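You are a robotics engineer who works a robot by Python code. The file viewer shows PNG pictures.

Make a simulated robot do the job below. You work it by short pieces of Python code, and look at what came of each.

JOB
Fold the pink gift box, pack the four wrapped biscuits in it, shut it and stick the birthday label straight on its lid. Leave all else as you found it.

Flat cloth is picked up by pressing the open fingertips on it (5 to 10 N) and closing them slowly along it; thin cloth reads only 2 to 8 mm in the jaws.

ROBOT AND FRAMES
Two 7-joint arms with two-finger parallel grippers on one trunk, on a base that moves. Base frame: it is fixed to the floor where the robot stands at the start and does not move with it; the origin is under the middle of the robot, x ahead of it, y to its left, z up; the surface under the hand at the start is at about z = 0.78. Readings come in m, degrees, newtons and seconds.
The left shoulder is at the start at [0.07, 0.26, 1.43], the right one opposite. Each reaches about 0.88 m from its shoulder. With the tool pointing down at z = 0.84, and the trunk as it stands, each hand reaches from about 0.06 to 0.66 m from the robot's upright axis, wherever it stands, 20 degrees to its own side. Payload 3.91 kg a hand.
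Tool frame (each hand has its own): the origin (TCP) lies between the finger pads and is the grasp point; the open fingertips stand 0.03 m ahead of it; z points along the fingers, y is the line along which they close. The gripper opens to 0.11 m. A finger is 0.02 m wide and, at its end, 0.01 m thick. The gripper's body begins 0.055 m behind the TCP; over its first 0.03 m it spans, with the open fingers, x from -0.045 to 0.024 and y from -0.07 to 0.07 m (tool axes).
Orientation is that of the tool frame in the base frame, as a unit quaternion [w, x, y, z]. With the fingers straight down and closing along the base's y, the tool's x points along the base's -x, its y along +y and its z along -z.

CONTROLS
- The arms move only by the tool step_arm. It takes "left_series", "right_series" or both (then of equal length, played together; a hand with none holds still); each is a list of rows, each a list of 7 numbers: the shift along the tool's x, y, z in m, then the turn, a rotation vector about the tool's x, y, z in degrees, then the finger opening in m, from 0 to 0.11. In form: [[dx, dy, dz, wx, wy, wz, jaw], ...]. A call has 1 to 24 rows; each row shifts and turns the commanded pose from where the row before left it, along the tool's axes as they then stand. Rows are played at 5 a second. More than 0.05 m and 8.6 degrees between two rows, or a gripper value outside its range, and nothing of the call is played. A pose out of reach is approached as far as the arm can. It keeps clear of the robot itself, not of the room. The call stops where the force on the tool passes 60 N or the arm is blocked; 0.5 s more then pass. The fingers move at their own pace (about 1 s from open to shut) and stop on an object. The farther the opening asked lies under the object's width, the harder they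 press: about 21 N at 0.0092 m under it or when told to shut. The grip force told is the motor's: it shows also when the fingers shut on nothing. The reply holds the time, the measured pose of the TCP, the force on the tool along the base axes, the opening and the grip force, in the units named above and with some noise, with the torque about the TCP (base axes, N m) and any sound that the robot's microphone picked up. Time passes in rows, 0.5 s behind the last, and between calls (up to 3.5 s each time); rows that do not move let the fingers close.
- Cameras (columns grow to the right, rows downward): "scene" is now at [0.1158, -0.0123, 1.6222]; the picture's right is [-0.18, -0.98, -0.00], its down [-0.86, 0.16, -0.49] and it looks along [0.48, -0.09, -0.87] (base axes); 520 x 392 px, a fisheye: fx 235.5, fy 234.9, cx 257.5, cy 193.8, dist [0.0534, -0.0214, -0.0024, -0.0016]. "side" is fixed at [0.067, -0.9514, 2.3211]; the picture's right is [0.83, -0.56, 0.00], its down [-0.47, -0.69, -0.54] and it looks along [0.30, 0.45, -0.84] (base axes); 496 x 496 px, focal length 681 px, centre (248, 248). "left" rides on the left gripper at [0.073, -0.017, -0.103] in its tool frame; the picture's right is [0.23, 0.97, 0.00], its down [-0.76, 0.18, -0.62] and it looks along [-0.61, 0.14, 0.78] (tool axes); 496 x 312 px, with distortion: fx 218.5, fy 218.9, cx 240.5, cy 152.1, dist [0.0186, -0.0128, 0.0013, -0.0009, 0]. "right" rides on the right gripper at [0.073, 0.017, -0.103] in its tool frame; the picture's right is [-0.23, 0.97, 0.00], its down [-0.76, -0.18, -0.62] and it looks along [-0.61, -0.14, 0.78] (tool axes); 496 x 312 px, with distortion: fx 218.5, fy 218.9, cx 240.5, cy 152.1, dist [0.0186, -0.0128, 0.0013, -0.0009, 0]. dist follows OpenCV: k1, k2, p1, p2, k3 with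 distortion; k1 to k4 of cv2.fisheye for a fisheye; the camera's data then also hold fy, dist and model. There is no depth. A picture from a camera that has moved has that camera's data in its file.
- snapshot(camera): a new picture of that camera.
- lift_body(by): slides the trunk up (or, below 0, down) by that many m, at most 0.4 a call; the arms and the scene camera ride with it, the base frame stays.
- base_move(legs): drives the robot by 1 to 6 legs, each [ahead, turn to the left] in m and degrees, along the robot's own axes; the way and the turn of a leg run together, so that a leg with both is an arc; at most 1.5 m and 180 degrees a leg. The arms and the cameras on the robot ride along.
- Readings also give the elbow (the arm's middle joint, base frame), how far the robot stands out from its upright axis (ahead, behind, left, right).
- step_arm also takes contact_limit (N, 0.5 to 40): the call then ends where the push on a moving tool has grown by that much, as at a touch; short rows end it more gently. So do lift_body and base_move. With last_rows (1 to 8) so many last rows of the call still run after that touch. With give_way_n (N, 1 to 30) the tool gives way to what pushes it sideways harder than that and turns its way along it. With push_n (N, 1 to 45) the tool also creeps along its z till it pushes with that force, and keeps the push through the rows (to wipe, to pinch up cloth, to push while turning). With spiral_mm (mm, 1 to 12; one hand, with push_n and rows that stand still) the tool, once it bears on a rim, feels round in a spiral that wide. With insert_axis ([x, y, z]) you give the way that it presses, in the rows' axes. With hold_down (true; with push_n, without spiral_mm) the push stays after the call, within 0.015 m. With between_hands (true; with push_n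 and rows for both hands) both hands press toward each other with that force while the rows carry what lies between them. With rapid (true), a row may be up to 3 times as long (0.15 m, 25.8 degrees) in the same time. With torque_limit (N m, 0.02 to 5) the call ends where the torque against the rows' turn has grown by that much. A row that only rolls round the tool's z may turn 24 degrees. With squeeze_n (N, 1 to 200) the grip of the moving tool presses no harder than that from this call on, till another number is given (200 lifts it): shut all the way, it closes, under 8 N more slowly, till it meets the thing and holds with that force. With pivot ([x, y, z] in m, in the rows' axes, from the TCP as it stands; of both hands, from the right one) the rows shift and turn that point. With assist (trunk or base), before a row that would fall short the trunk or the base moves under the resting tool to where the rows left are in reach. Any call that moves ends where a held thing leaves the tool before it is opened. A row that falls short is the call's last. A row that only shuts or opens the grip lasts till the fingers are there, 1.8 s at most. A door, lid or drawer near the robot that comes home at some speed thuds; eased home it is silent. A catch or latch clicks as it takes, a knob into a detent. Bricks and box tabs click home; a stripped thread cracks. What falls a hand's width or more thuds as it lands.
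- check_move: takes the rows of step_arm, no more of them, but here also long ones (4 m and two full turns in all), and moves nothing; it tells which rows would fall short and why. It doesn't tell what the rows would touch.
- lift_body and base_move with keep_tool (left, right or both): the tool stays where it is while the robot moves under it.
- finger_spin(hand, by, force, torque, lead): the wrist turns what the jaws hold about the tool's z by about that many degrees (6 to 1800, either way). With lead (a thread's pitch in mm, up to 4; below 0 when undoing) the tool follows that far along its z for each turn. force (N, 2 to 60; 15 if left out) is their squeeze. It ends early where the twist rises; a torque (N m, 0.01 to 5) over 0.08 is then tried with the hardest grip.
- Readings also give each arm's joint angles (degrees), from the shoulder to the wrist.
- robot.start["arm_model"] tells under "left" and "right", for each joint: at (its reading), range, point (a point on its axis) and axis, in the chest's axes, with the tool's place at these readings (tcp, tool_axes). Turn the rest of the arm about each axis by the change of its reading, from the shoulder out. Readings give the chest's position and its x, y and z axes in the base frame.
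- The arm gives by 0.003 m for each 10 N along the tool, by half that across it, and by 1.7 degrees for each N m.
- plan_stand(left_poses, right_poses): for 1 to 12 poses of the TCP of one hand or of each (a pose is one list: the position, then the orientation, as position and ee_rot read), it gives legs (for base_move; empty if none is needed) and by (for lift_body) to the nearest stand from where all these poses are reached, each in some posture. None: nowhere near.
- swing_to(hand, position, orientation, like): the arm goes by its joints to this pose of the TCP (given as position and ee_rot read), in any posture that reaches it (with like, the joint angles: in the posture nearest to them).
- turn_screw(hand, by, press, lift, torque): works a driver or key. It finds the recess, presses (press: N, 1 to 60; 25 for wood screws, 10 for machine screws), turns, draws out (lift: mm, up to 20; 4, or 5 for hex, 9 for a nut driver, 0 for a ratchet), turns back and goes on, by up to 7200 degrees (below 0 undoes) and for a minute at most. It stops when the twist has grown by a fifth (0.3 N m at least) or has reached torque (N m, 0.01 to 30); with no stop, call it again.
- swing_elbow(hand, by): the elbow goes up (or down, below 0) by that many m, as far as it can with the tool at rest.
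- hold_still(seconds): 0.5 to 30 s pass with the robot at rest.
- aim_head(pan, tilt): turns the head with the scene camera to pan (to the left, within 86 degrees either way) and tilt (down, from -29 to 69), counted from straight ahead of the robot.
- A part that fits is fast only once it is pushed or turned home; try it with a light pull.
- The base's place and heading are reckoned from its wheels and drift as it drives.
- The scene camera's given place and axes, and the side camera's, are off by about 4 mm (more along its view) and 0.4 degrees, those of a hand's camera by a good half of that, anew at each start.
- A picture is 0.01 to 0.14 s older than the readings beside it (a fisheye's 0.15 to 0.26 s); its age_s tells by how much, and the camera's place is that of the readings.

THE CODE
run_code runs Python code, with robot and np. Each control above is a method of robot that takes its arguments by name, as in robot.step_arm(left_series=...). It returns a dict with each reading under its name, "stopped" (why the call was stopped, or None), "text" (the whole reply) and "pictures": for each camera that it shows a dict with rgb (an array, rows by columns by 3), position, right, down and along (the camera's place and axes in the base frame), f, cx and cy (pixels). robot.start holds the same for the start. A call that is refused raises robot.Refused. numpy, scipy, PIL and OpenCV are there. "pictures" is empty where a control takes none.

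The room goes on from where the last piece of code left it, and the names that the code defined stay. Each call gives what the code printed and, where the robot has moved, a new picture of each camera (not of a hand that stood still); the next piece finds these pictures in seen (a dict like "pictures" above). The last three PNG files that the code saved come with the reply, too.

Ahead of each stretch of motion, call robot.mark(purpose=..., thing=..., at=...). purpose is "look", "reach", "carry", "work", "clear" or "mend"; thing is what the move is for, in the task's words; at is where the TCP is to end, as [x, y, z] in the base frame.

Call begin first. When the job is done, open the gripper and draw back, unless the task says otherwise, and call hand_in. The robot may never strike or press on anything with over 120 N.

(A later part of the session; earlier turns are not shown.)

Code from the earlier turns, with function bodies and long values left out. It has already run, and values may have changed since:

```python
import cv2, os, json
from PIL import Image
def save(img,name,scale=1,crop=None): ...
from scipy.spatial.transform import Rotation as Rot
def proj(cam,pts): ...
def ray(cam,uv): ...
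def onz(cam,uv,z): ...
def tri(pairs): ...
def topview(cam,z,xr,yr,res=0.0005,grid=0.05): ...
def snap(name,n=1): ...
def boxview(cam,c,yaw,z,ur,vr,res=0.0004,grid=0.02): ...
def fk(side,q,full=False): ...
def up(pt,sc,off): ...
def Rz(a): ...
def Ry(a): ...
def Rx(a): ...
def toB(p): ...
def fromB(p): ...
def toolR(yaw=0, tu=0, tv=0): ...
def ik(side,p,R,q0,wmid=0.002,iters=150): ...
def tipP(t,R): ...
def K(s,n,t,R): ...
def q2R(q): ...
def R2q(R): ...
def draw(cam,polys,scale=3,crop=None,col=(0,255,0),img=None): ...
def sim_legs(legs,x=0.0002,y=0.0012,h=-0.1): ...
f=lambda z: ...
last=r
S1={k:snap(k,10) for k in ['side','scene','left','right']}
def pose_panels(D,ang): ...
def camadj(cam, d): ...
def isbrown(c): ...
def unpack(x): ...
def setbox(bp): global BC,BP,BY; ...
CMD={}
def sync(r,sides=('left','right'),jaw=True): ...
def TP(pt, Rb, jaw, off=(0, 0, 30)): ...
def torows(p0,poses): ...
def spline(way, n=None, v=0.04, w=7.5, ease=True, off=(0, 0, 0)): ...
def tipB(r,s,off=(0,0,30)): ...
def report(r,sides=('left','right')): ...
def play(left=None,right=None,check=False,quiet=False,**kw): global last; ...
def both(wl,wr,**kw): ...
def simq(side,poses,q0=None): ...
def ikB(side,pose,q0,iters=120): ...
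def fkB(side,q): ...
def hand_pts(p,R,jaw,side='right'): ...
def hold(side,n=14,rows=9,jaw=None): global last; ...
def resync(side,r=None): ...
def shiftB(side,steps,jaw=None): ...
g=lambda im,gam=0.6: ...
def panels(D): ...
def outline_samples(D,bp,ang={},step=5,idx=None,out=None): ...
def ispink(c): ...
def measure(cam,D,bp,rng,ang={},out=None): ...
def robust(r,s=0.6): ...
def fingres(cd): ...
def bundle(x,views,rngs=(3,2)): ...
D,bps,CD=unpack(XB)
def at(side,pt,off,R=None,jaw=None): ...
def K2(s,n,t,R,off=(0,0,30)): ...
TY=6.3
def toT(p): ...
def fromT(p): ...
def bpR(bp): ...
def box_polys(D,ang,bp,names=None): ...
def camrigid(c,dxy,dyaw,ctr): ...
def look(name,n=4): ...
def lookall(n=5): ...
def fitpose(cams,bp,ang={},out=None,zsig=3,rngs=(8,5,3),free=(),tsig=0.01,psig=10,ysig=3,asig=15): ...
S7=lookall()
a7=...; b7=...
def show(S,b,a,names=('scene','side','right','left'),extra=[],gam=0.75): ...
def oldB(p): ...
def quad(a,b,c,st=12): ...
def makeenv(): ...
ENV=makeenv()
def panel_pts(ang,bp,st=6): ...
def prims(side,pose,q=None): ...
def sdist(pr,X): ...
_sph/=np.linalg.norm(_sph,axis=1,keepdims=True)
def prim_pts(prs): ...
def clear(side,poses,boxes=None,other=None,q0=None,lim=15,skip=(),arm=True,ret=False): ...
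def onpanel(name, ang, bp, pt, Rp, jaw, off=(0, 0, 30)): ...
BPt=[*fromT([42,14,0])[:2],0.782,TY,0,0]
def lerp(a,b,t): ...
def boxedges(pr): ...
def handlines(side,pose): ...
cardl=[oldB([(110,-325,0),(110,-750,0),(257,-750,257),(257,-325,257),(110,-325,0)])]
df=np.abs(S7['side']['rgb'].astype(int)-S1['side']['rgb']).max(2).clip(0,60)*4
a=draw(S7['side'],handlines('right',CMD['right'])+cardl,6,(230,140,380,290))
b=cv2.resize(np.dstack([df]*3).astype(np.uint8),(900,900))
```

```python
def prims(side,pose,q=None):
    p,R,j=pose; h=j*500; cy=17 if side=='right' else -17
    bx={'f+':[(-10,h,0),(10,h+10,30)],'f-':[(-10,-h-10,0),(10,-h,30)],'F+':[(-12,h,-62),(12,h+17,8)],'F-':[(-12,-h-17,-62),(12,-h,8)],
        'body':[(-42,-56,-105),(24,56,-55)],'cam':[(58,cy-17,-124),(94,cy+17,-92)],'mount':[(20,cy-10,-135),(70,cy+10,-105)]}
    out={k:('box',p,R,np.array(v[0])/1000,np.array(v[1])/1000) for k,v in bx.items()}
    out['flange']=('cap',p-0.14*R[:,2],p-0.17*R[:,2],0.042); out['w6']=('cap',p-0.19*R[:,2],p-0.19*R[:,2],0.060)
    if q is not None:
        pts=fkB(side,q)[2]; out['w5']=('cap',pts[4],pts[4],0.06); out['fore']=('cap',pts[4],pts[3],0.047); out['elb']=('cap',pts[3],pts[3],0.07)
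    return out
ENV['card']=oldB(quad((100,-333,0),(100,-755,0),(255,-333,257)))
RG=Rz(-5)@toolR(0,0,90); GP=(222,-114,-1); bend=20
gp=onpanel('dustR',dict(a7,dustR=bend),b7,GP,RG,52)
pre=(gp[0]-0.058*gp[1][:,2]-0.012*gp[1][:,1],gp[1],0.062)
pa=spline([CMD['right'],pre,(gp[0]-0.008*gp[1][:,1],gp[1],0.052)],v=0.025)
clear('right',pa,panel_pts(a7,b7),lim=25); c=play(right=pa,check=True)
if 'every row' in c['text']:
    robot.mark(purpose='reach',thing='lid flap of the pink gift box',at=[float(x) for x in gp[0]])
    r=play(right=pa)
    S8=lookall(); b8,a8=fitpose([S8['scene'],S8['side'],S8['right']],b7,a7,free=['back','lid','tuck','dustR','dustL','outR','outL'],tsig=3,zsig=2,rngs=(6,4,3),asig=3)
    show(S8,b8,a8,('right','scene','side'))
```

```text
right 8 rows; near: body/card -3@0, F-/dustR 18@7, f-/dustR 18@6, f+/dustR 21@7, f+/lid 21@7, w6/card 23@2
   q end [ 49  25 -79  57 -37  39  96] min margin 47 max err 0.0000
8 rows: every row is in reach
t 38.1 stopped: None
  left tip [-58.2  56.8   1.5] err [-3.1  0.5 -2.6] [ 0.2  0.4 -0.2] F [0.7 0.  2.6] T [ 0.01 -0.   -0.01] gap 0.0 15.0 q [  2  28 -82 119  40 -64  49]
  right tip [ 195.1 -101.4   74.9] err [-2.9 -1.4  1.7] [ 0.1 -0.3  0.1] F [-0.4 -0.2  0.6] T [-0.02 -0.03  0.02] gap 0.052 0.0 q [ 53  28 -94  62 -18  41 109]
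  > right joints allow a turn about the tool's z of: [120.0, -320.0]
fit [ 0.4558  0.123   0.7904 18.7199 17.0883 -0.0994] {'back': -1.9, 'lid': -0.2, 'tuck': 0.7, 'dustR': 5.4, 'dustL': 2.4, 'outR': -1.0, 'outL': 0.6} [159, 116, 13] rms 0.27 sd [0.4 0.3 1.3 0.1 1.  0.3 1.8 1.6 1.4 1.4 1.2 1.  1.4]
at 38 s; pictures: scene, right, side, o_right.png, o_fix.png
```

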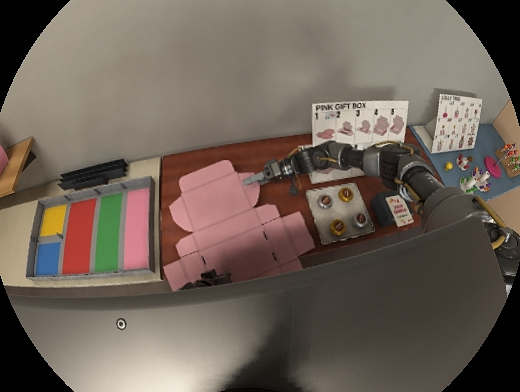

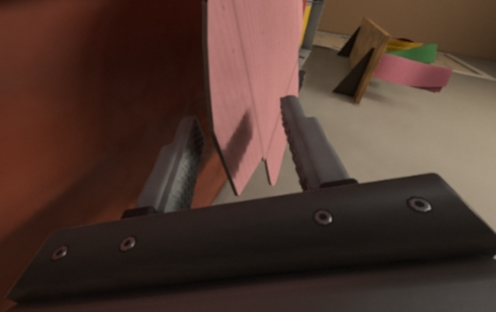

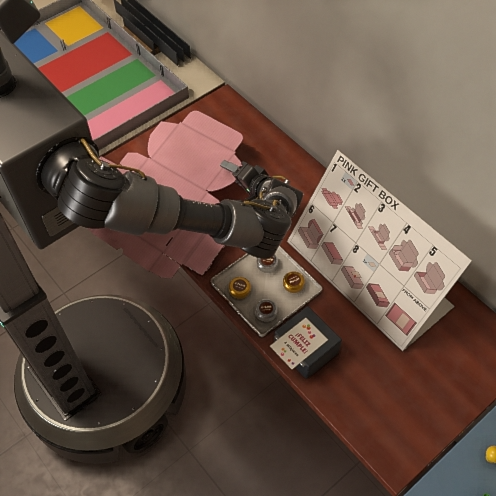

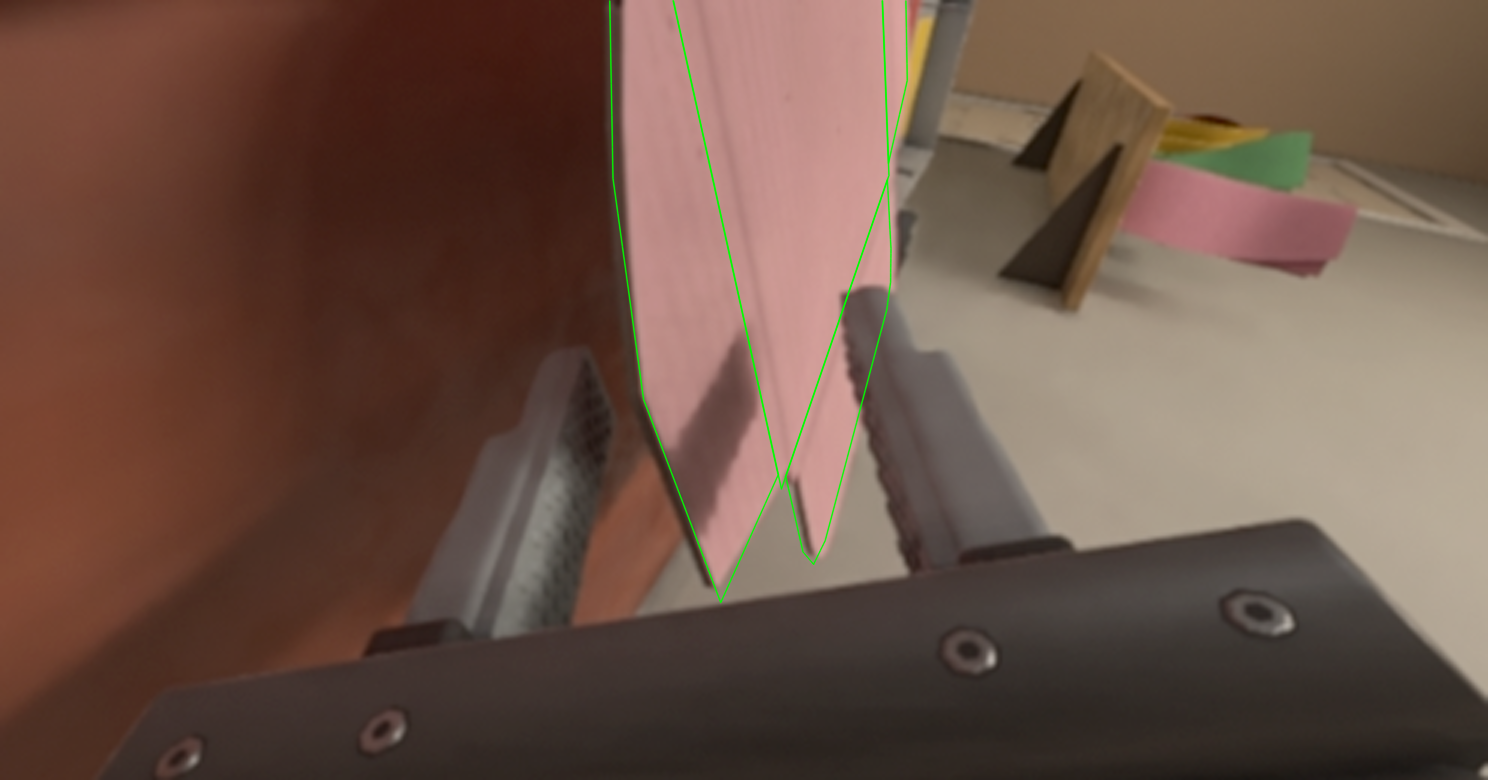

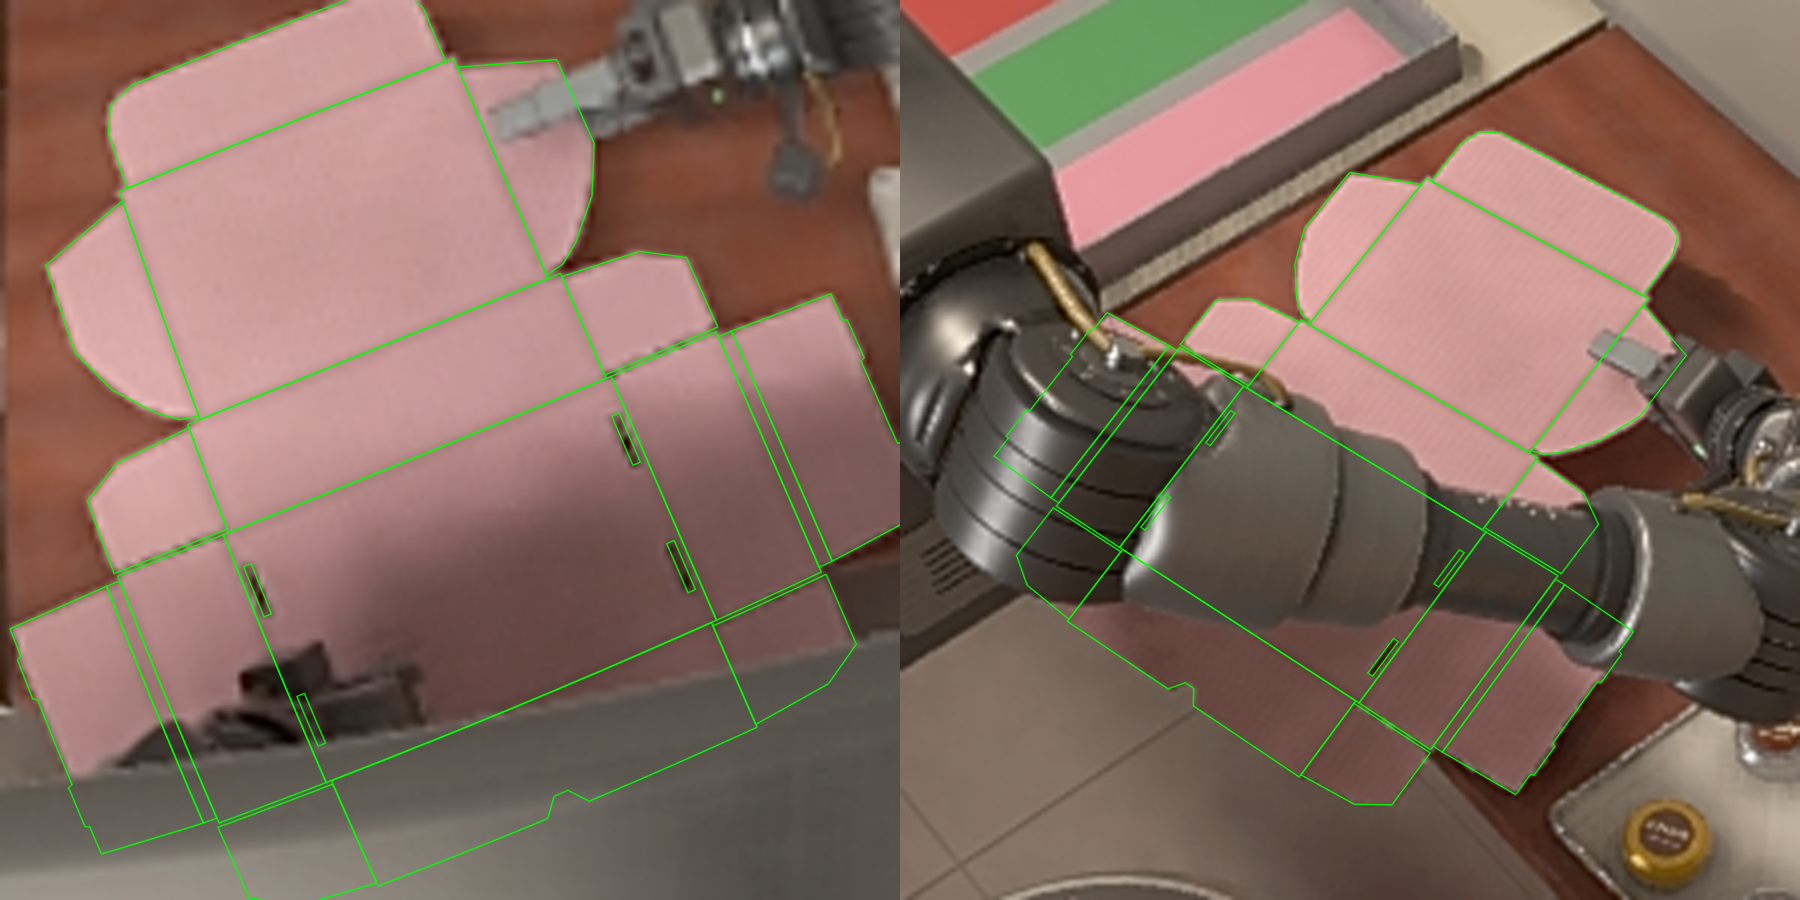

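```python
resync('right'); p,R,_=CMD['right']; tg=gp[0]+0.002*R[:,1]
path=[(p+(tg-p)*t,R,j) for t,j in [(0.2,0.036),(0.55,0.02),(0.9,0.006),(1,0),(1,0),(1,0),(1,0)]]
robot.mark(purpose='work',thing='lid flap of the pink gift box',at=[float(x) for x in tg])
r=play(right=path)
S9=lookall(); b9,a9=fitpose([S9['scene'],S9['side']],b8,dict(a8,dustR=18),free=['back','lid','tuck','dustR','dustL','outR','outL'],tsig=3,zsig=2,rngs=(8,4,3),asig=3)
show(S9,b9,a9,('right','scene','side'))
```

```text
t 44.8 stopped: None
  left tip [-58.3  56.9   1.3] err [-3.1  0.6 -2.8] [ 0.1  0.7 -0.1] F [-0.8 -0.5  1.2] T [0.01 0.02 0.04] gap 0.0 14.3 q [  2  28 -82 119  39 -64  49]
  right tip [195.1 -95.9  81.3] err [-0.2  0.2 -0.7] [ 0.2 -0.2  0.1] F [-0.3  0.4  0.2] T [ 0.11 -0.03  0.01] gap 0.0071 2.1 q [ 54  28 -94  64 -19  40 110]
  > right joints allow a turn about the tool's z of: [110.0, -320.0]
fit [ 4.55700e-01  1.23200e-01  7.90600e-01  1.90478e+01  1.73627e+01
 -4.50000e-03] {'back': -1.2, 'lid': -0.7, 'tuck': 1.6, 'dustR': 16.2, 'dustL': 1.5, 'outR': -0.4, 'outL': 0.8} [160, 115] rms 0.17 sd [0.5 0.3 1.3 0.1 1.  0.3 1.8 1.7 1.6 2.3 1.5 1.  1.4]
at 45 s; pictures: scene, right, side, o_right.png, o_fix.png
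```

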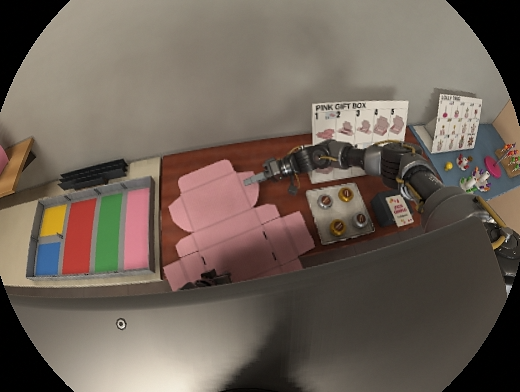

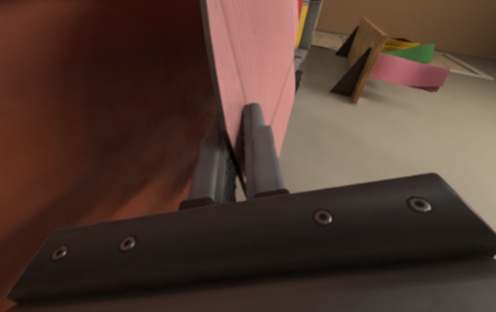

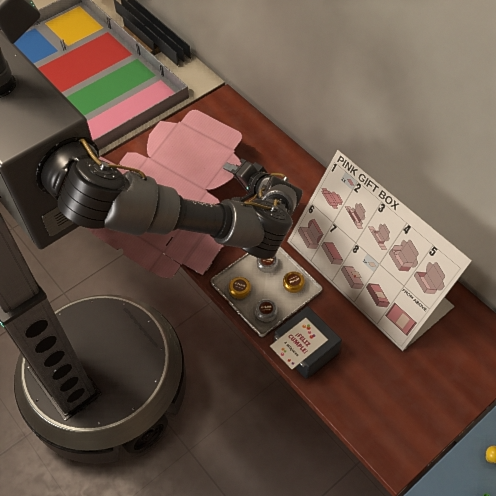

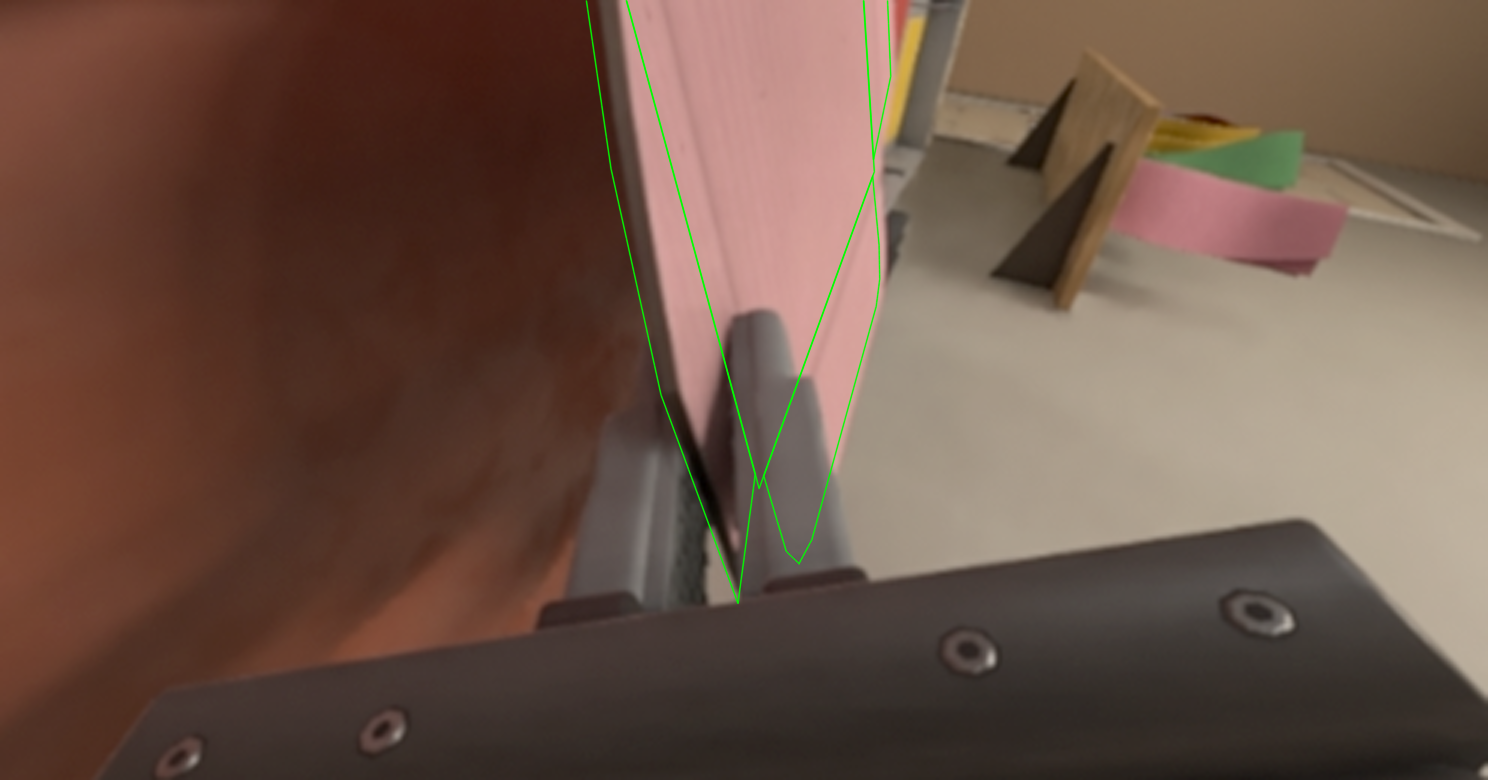

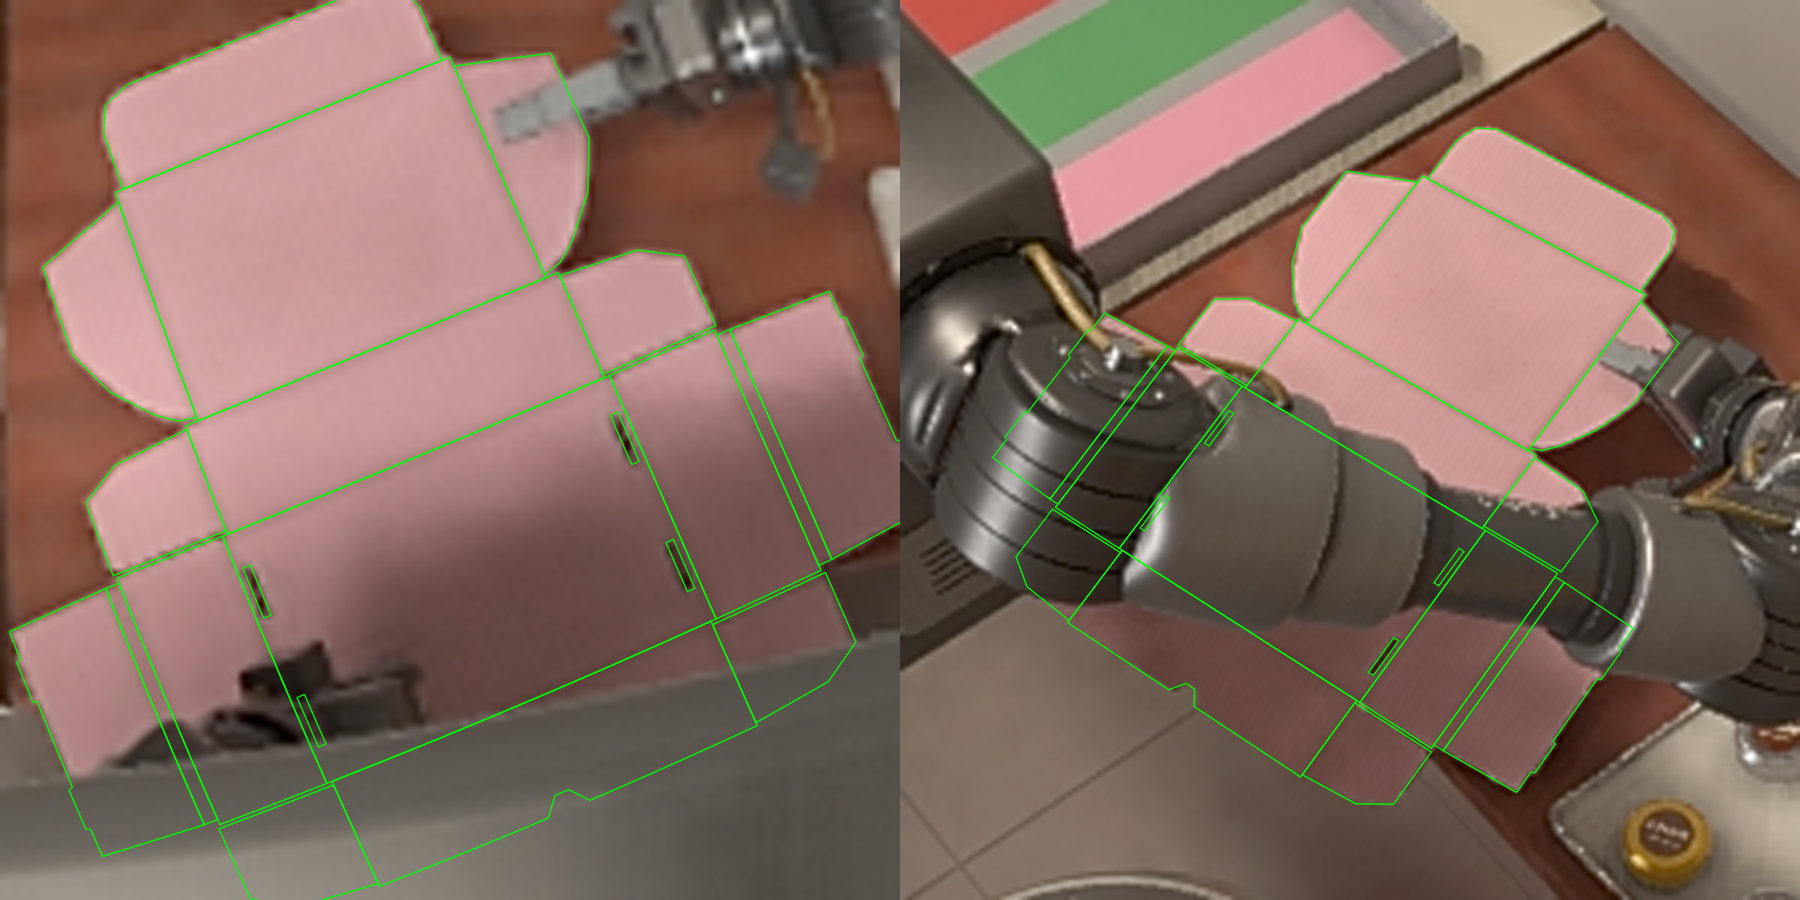

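```python
print(r['text'][-700:])
r=play(right=[(CMD['right'][0],CMD['right'][1],0.0)]*3)
```

```text
ight_position: [0.6954, 0.058, 0.8722]
right_ee_rot: [0.055, -0.185, 0.804, 0.562]
right_wrist_force: [-0.4, 0.3, 0.2]
right_mean force: [-0.16, 0.09, -0.25]
right_ft_torque: [0.11, 0.0, 0.01]
right_finger_gap: 0.0071
right_finger_force: 2.1
right_joint angles: [53.7, 28.1, -93.6, 64.2, -18.7, 40.1, 109.7]
right_elbow: [0.5473, -0.29, 1.1301]
right joints allow a turn about the tool's z of: [110.0, -320.0]
trunk travel left (down, up): [-0.849, 0.091]
robot x, y, heading: [0.1589, 0.0829, 6.2]
stands out: [0.592, 0.284, 0.475, 0.483]
chest position: [0.1547, 0.0807, 1.338]
chest axes: [[0.9943, 0.1068, 0.0001], [-0.1068, 0.9943, 0.0001], [-0.0001, -0.0001, 1.0]]
head pan, tilt: [-10.4, 60.6]
t 45.5 stopped: None
  left tip [-58.3  56.9   1.3] err [-3.1  0.6 -2.8] [ 0.1  0.7 -0.1] F [-0.1 -0.1  1.5] T [-0.02  0.01 -0.03] gap 0.0 14.4 q [  2  28 -82 119  39 -64  49]
  right tip [195.1 -95.9  81.3] err [-0.2  0.2 -0.7] [ 0.2 -0.2  0.1] F [-0.2 -1.2 -0.3] T [0.1  0.05 0.04] gap 0.0071 2.5 q [ 54  28 -94  64 -19  40 110]
  > right joints allow a turn about the tool's z of: [110.0, -320.0]
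at 46 s; pictures: scene, side
```

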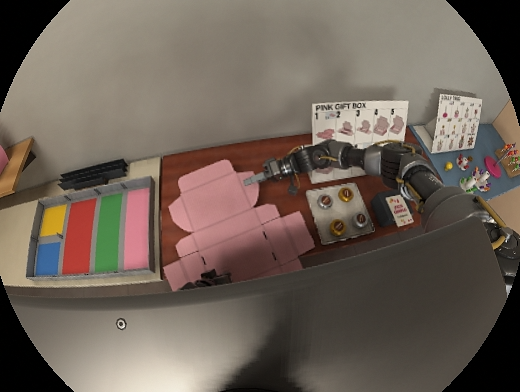

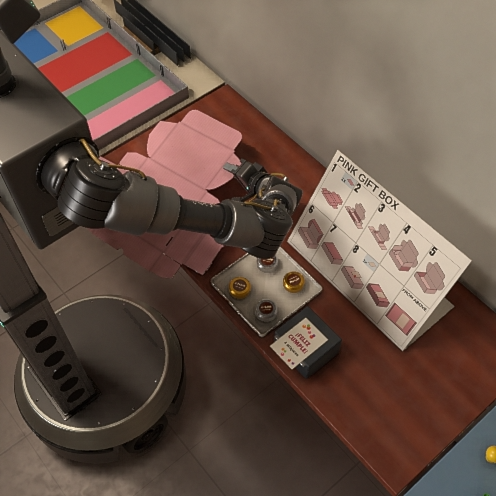

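```python
p,R,_=CMD['right']
r=play(right=[(p,R,0.012),(p,R,0.0),(p,R,0.0),(p,R,0.0)])
```

```text
t 51.5 stopped: None
  left tip [-58.4  57.1   1.8] err [-3.3  0.7 -2.3] [0.1 0.6 0. ] F [-1.5  1.3  0.6] T [0.03 0.02 0.  ] gap 0.0 14.1 q [  2  28 -82 119  40 -64  49]
  right tip [195.4 -96.1  81.5] err [ 0.2 -0.  -0.5] [ 0.2 -0.1  0.1] F [ 1.3 -0.8  1.2] T [ 0.12 -0.03 -0.04] gap 0.003 3.8 q [ 54  28 -94  64 -19  40 110]
  > right joints allow a turn about the tool's z of: [110.0, -320.0]
at 52 s; pictures: scene, right, side
```

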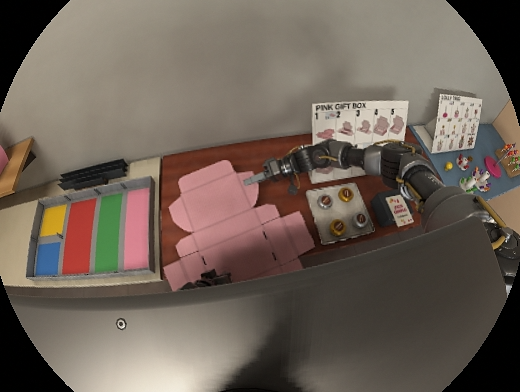

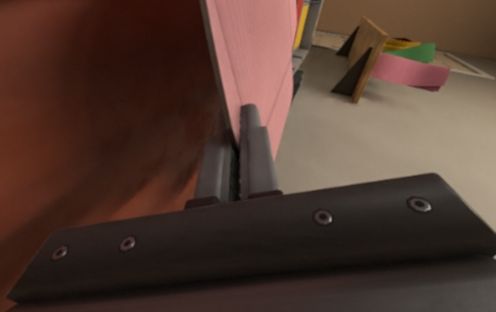

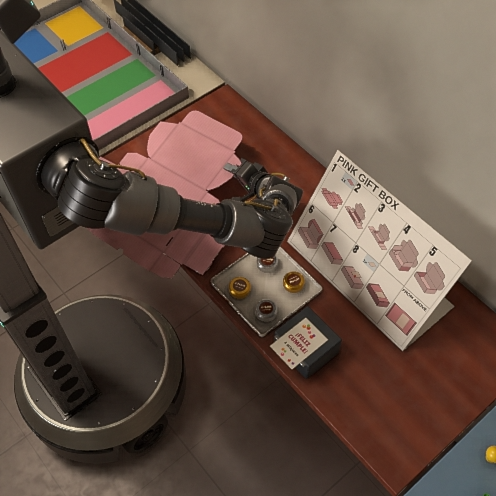

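```python
r=play(right=[(p,R,0.0)]*4,squeeze_n=20); print(r['text'][-300:])
```

```text
t 52.4 stopped: None
  left tip [-58.4  57.1   1.8] err [-3.3  0.7 -2.3] [0.1 0.6 0. ] F [-0.8  1.1  0.9] T [0.02 0.   0.  ] gap 0.0 14.7 q [  2  28 -82 119  40 -64  49]
  right tip [195.4 -96.1  81.5] err [ 0.2 -0.  -0.5] [ 0.2 -0.1  0.1] F [ 1.  -1.1 -0.1] T [ 0.09  0.03 -0.02] gap 0.003 4.0 q [ 54  28 -94  64 -19  40 110]
  > right joints allow a turn about the tool's z of: [110.0, -320.0]
, -320.0]
trunk travel left (down, up): [-0.849, 0.091]
robot x, y, heading: [0.1589, 0.0829, 6.2]
stands out: [0.593, 0.284, 0.475, 0.483]
chest position: [0.1549, 0.0807, 1.338]
chest axes: [[0.9943, 0.1068, -0.0001], [-0.1068, 0.9943, 0.0001], [0.0001, -0.0001, 1.0]]
head pan, tilt: [-10.4, 60.6]
at 52 s; pictures: scene, side
```

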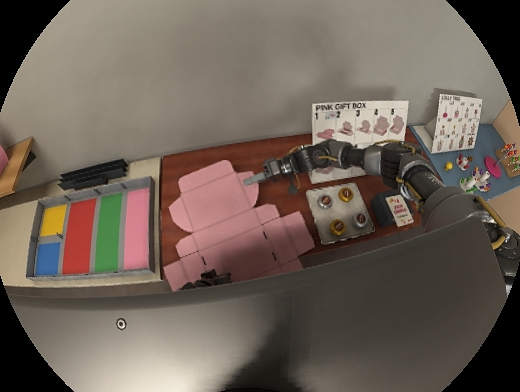

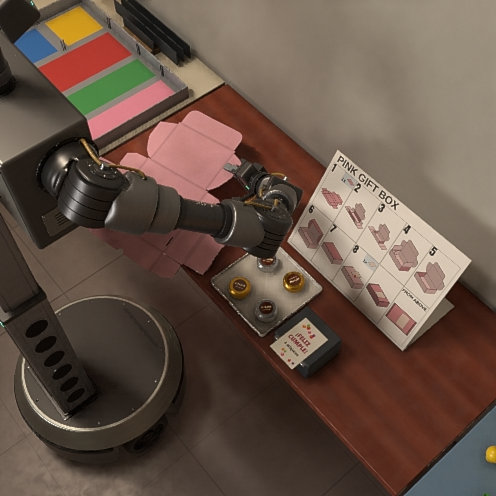

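```python
r=play(right=[(p,R,0.0065),(p,R,0.0),(p,R,0.0)],squeeze_n=20)
```

```text
t 53.6 stopped: None
  left tip [-58.1  57.1   2. ] err [-3.   0.8 -2.2] [ 0.   0.4 -0.2] F [-1.5  0.7  1.7] T [0.02 0.05 0.05] gap 0.0 14.2 q [  2  28 -82 119  40 -64  49]
  right tip [195.2 -95.9  81.5] err [ 0.   0.1 -0.6] [ 0.3 -0.2  0.2] F [0.1 0.4 0.5] T [0.11 0.06 0.  ] gap 0.0023 21.0 q [ 54  28 -94  64 -19  40 110]
  > right joints allow a turn about the tool's z of: [110.0, -320.0]
at 54 s; pictures: scene, side
```

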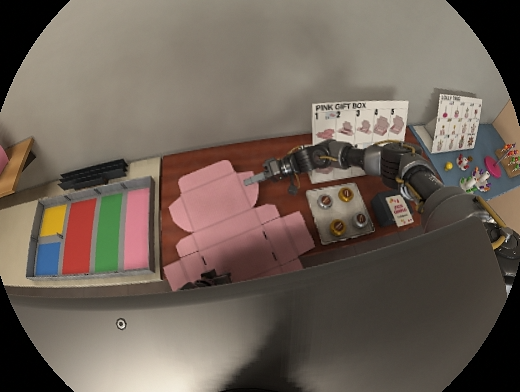

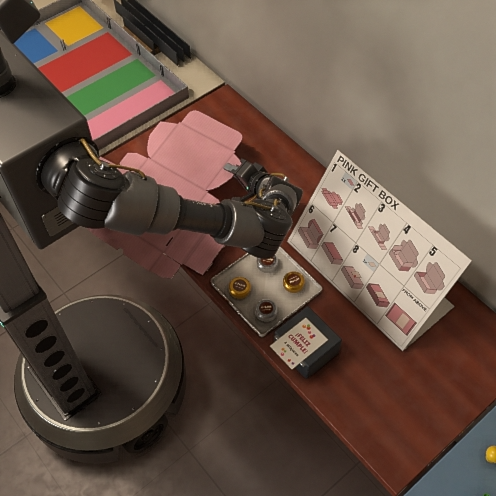

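```python
S9=lookall(); b9,a9=fitpose([S9['scene'],S9['side'],S9['left']],b9,dict(a9,dustR=20),free=['back','lid','tuck','dustR','dustL','outR','outL'],tsig=3,zsig=2,rngs=(6,4,3),asig=1.5)
resync('right'); resync('left')
def gripin(name,ang,bp,side):
    P,T=pose_panels(D,ang);Rb=bpR(bp); Rp=Rb@T[name][0]; o=Rb@T[name][1]/1000+np.array(bp[:3])
    p,R,_=CMD[side]; return (p+0.03*R[:,2]-o)@Rp*1000,Rp.T@R
GPl,RGl=gripin('lid',a9,b9,'right'); print(np.round(GPl,1),np.round(RGl,3)); print('centre T',np.round(toT(b9[:3]),1))
pit=b9[4]
Bmid=[*fromT([42*np.cos(np.radians(pit))-0.7,14,0])[:2],b9[2]+(42*np.cos(np.radians(pit))-0.7-toT(b9[:3])[0])*np.tan(np.radians(pit))/1000,TY,pit,0]
ts=[0,0,0.04,0.16,0.33,0.52,0.71,0.87,0.97,1]
st=[(a9,lerp(b9,Bmid,t)) for t in ts]
pr=[onpanel('lid',a,b,GPl,RGl,0) for a,b in st]
HR=Rz(TY)@toolR(0,22,-20); co=np.array([0.010,0.009,0.030])
LT=lambda pt:(fromT(pt)-HR@co,HR,0)
pl=spline([CMD['left'],LT([-18,72,14]),LT([12,71,27]),LT([42,70,21])],n=len(ts))
clear('right',pr,lambda i:panel_pts(*st[i]),other=pl,skip=('dustR','lid'),lim=20)
clear('left',pl,lambda i:panel_pts(*st[i]),other=pr,lim=12)
play(pl,pr,check=True)
```

```text
fit [ 0.4559  0.1223  0.7896 19.1593 17.1137 -0.0304] {'back': -1.5, 'lid': -0.3, 'tuck': 1.5, 'dustR': 20.1, 'dustL': 1.5, 'outR': -0.1, 'outL': -0.2} [159, 115, 22] rms 0.25 sd [0.2 0.3 0.2 0.1 0.5 0.1 1.  1.  1.1 1.2 1.1 0.6 0.3]
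[ 221.5 -114.5    5.1] [[-0.995  0.     0.098]
 [ 0.092  0.343  0.935]
 [-0.033  0.939 -0.341]]
centre T [24.8 18.   9.6]
right 10 rows; near: 
   q end [ 37  35 -66  71 -30  32 100] min margin 51 max err 0.0000
left 10 rows; near: f+/base 7@0, f+/table 10@0, f-/base 10@9
   q end [ -4  20 -46 119 -17 -71  73] min margin 21 max err 0.0000
10 rows: every row is in reach
at 54 s; pictures: scene, side
```

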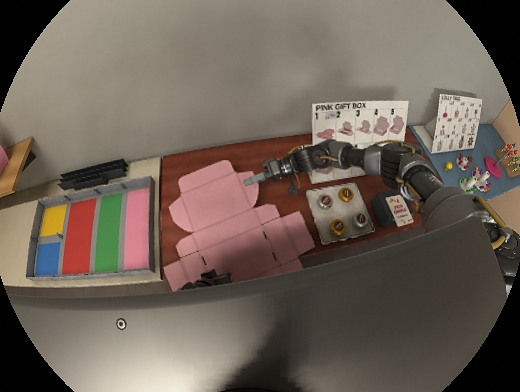

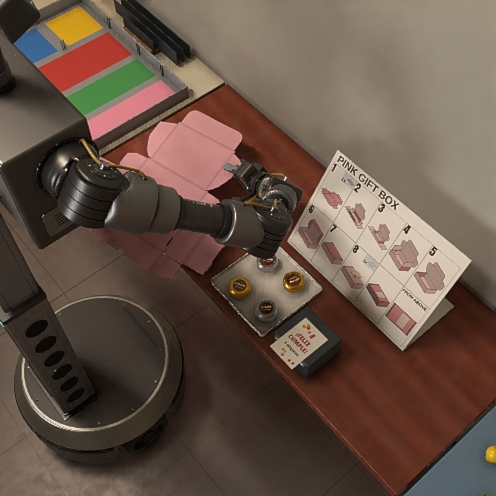

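```python
robot.mark(purpose='carry',thing='pink gift box',at=[float(x) for x in pr[-1][0]])
r=play(pl,pr)
S10=lookall(); b10,a10=fitpose([S10['scene'],S10['side'],S10['left']],Bmid,a9,free=['back','lid','tuck','dustR','dustL','outR','outL'],tsig=3,zsig=2,rngs=(8,4,3),asig=1.5)
print('centre T',np.round(toT(b10[:3]),1)); show(S10,b10,a10,('left','scene','side'))
```

```text
t 56.1 stopped: None
  left tip [11.2 42.5 26.6] err [ 0.5  0.1 -0.9] [ 0.2  0.3 -0.2] F [-0.1  0.5 -0.8] T [0.04 0.06 0.04] gap 0.0 14.2 q [ -2  22 -48 118 -20 -71  78]
  right tip [ 182.7 -150.5   79.3] err [ 0.8  0.2 -0.7] [0.  0.  0.3] F [-1.2 -1.1 -0.2] T [0.05 0.03 0.09] gap 0.0023 20.8 q [ 45  37 -85  72 -12  35 112]
  > left joints allow a turn about the tool's z of: [350.0, -110.0]
  > right joints allow a turn about the tool's z of: [110.0, -320.0]
fit [ 0.472   0.119   0.7944  6.5519 14.238  -1.9358] {'back': -0.4, 'lid': 1.0, 'tuck': 1.9, 'dustR': 19.7, 'dustL': 1.4, 'outR': 0.3, 'outL': 1.3} [147, 119, 39] rms 0.25 sd [0.2 0.2 0.3 0.1 0.4 0.1 0.8 0.6 1.1 1.4 0.9 0.7 1. ]
centre T [40.4 12.9 14.4]
at 56 s; pictures: scene, right, left, side, o_left.png, o_fix.png
```

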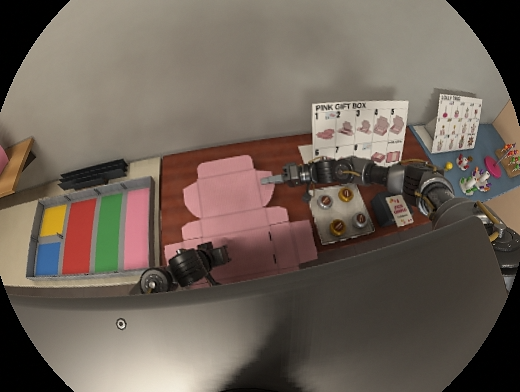

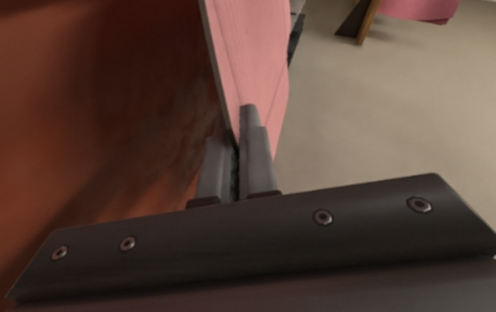

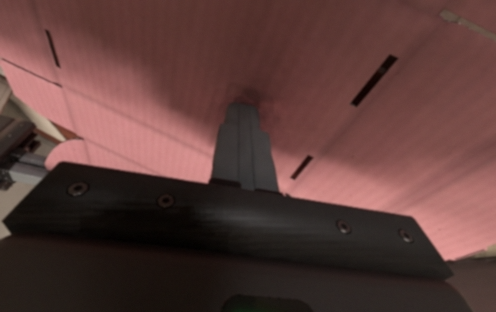

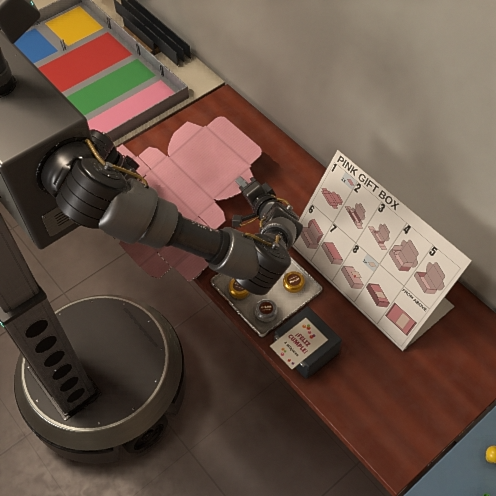

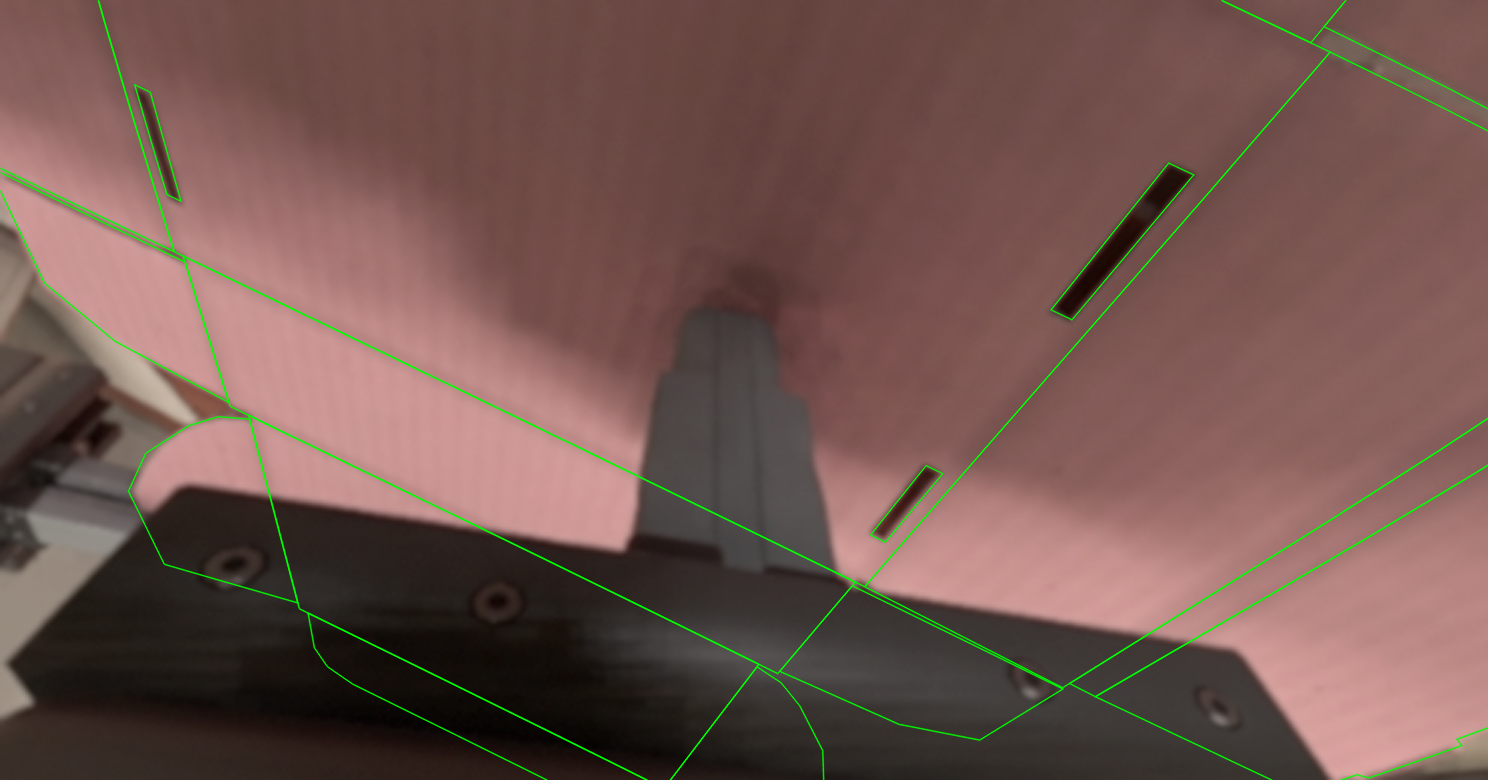

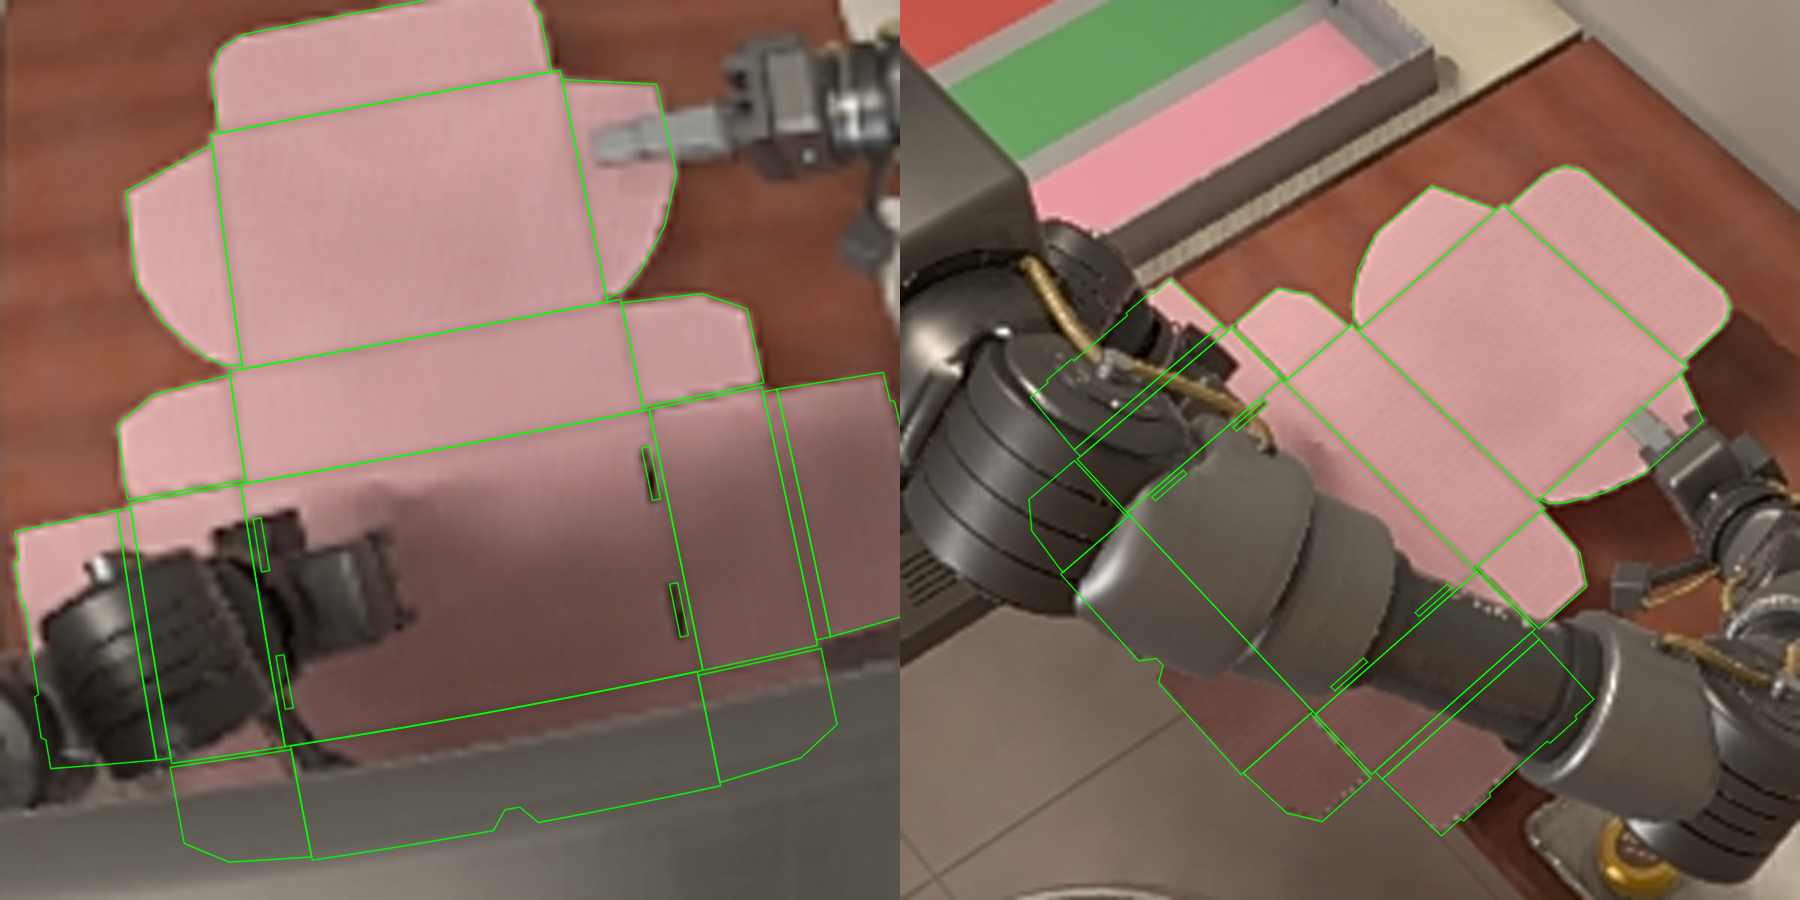

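```python
BPt=[*fromT([42,13,0])[:2],0.7815,6.4,0,0]; setbox(BPt)
resync('right'); resync('left')
GP=(221.5,-115,0.3); RG=Rz(-5.5)@toolR(0,0,90)
a30=dict(back=29,lid=2,dustR=20)
e=onpanel('dustR',a30,BPt,GP,RG,0)
print(np.round(toT(CMD['right'][0]),1),np.round(toT(e[0]),1),np.round(np.degrees(Rot.from_matrix(e[1]@CMD['right'][1].T).as_rotvec()),1))
pr=[CMD['right']]*2+spline([CMD['right'],e],n=6,off=(0,0,30))
c0=toT(CMD['left'][0]+HR@co)
pl=[LT([c0[0],c0[1],z]) for z in (16.5,13,11,8.5,5.5,2.8,1.2,0.5)]
clear('right',pr,panel_pts(a30,BPt),other=pl,skip=('dustR','lid'),lim=20)
robot.mark(purpose='work',thing='back wall of the pink gift box',at=[float(x) for x in pl[-1][0]])
r=play(pl,pr)
if not r['stopped']: r=hold('left',17,rows=4)
S11=lookall(); b11,a11=fitpose([S11['scene'],S11['side'],S11['left']],BPt,a30,free=['back','lid','tuck','dustR','dustL'],tsig=1,zsig=1,rngs=(8,4,3),asig=3)
print('centre T',np.round(toT(b11[:3]),1)); show(S11,b11,a11,('left','scene','side'))
```

```text
[ 246.3 -128.2   88.4] [ 233.4 -128.9   87.8] [  1.7 -15.6   0.2]
right 8 rows; near: 
   q end [ 35  38 -71  75 -16  32  90] min margin 60 max err 0.0000
t 58.0 stopped: None
  left tip [11.  50.2 11.5] err [1.2 0.4 4.4] [-0.   0.1 -0.4] F [ 1.4  1.2 10.1] T [ 0.01 -0.07 -0.01] gap 0.0 14.5 q [ -1  23 -52 116 -12 -68  74]
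  right tip [ 200.7 -115.2   79.7] err [ 1.8 -1.  -0.9] [ 0.1 -0.1 -0.1] F [ 2.2 -1.6  0.2] T [ 0.08  0.02 -0.19] gap 0.0023 21.2 q [ 41  39 -87  76  -1  33 100]
  > left joints allow a turn about the tool's z of: [340.0, -110.0]
  > right joints allow a turn about the tool's z of: [120.0, -300.0]
t 59.1 stopped: None
  left tip [12.  49.6  9.1] err [ 2.2 -0.2  2. ] [-0.2 -0.1 -0.2] F [ 3.1  1.2 15. ] T [-0.02 -0.12  0.08] gap 0.0 14.6 q [ -1  23 -53 115 -11 -67  74]
  right tip [ 198.4 -113.3   81.6] err [-0.5  0.8  1.1] [-0.1 -0.3  0.2] F [ 0.3 -0.8  0.2] T [-0.04 -0.11 -0.01] gap 0.0023 20.9 q [ 41  39 -87  76  -2  33 100]
  > left joints allow a turn about the tool's z of: [340.0, -110.0]
fit [ 0.472   0.1197  0.7832  5.9938  0.202  -1.029 ] {'back': 24.1, 'lid': 6.3, 'tuck': 0.9, 'dustR': 19.1, 'dustL': 0.1} [152, 121, 51] rms 0.25 sd [0.2 0.2 0.3 0.1 0.2 0.1 0.6 0.7 2.3 1.3 1.2]
centre T [40.4 13.7  3.2]
at 59 s; pictures: scene, right, left, side, o_left.png, o_fix.png
```

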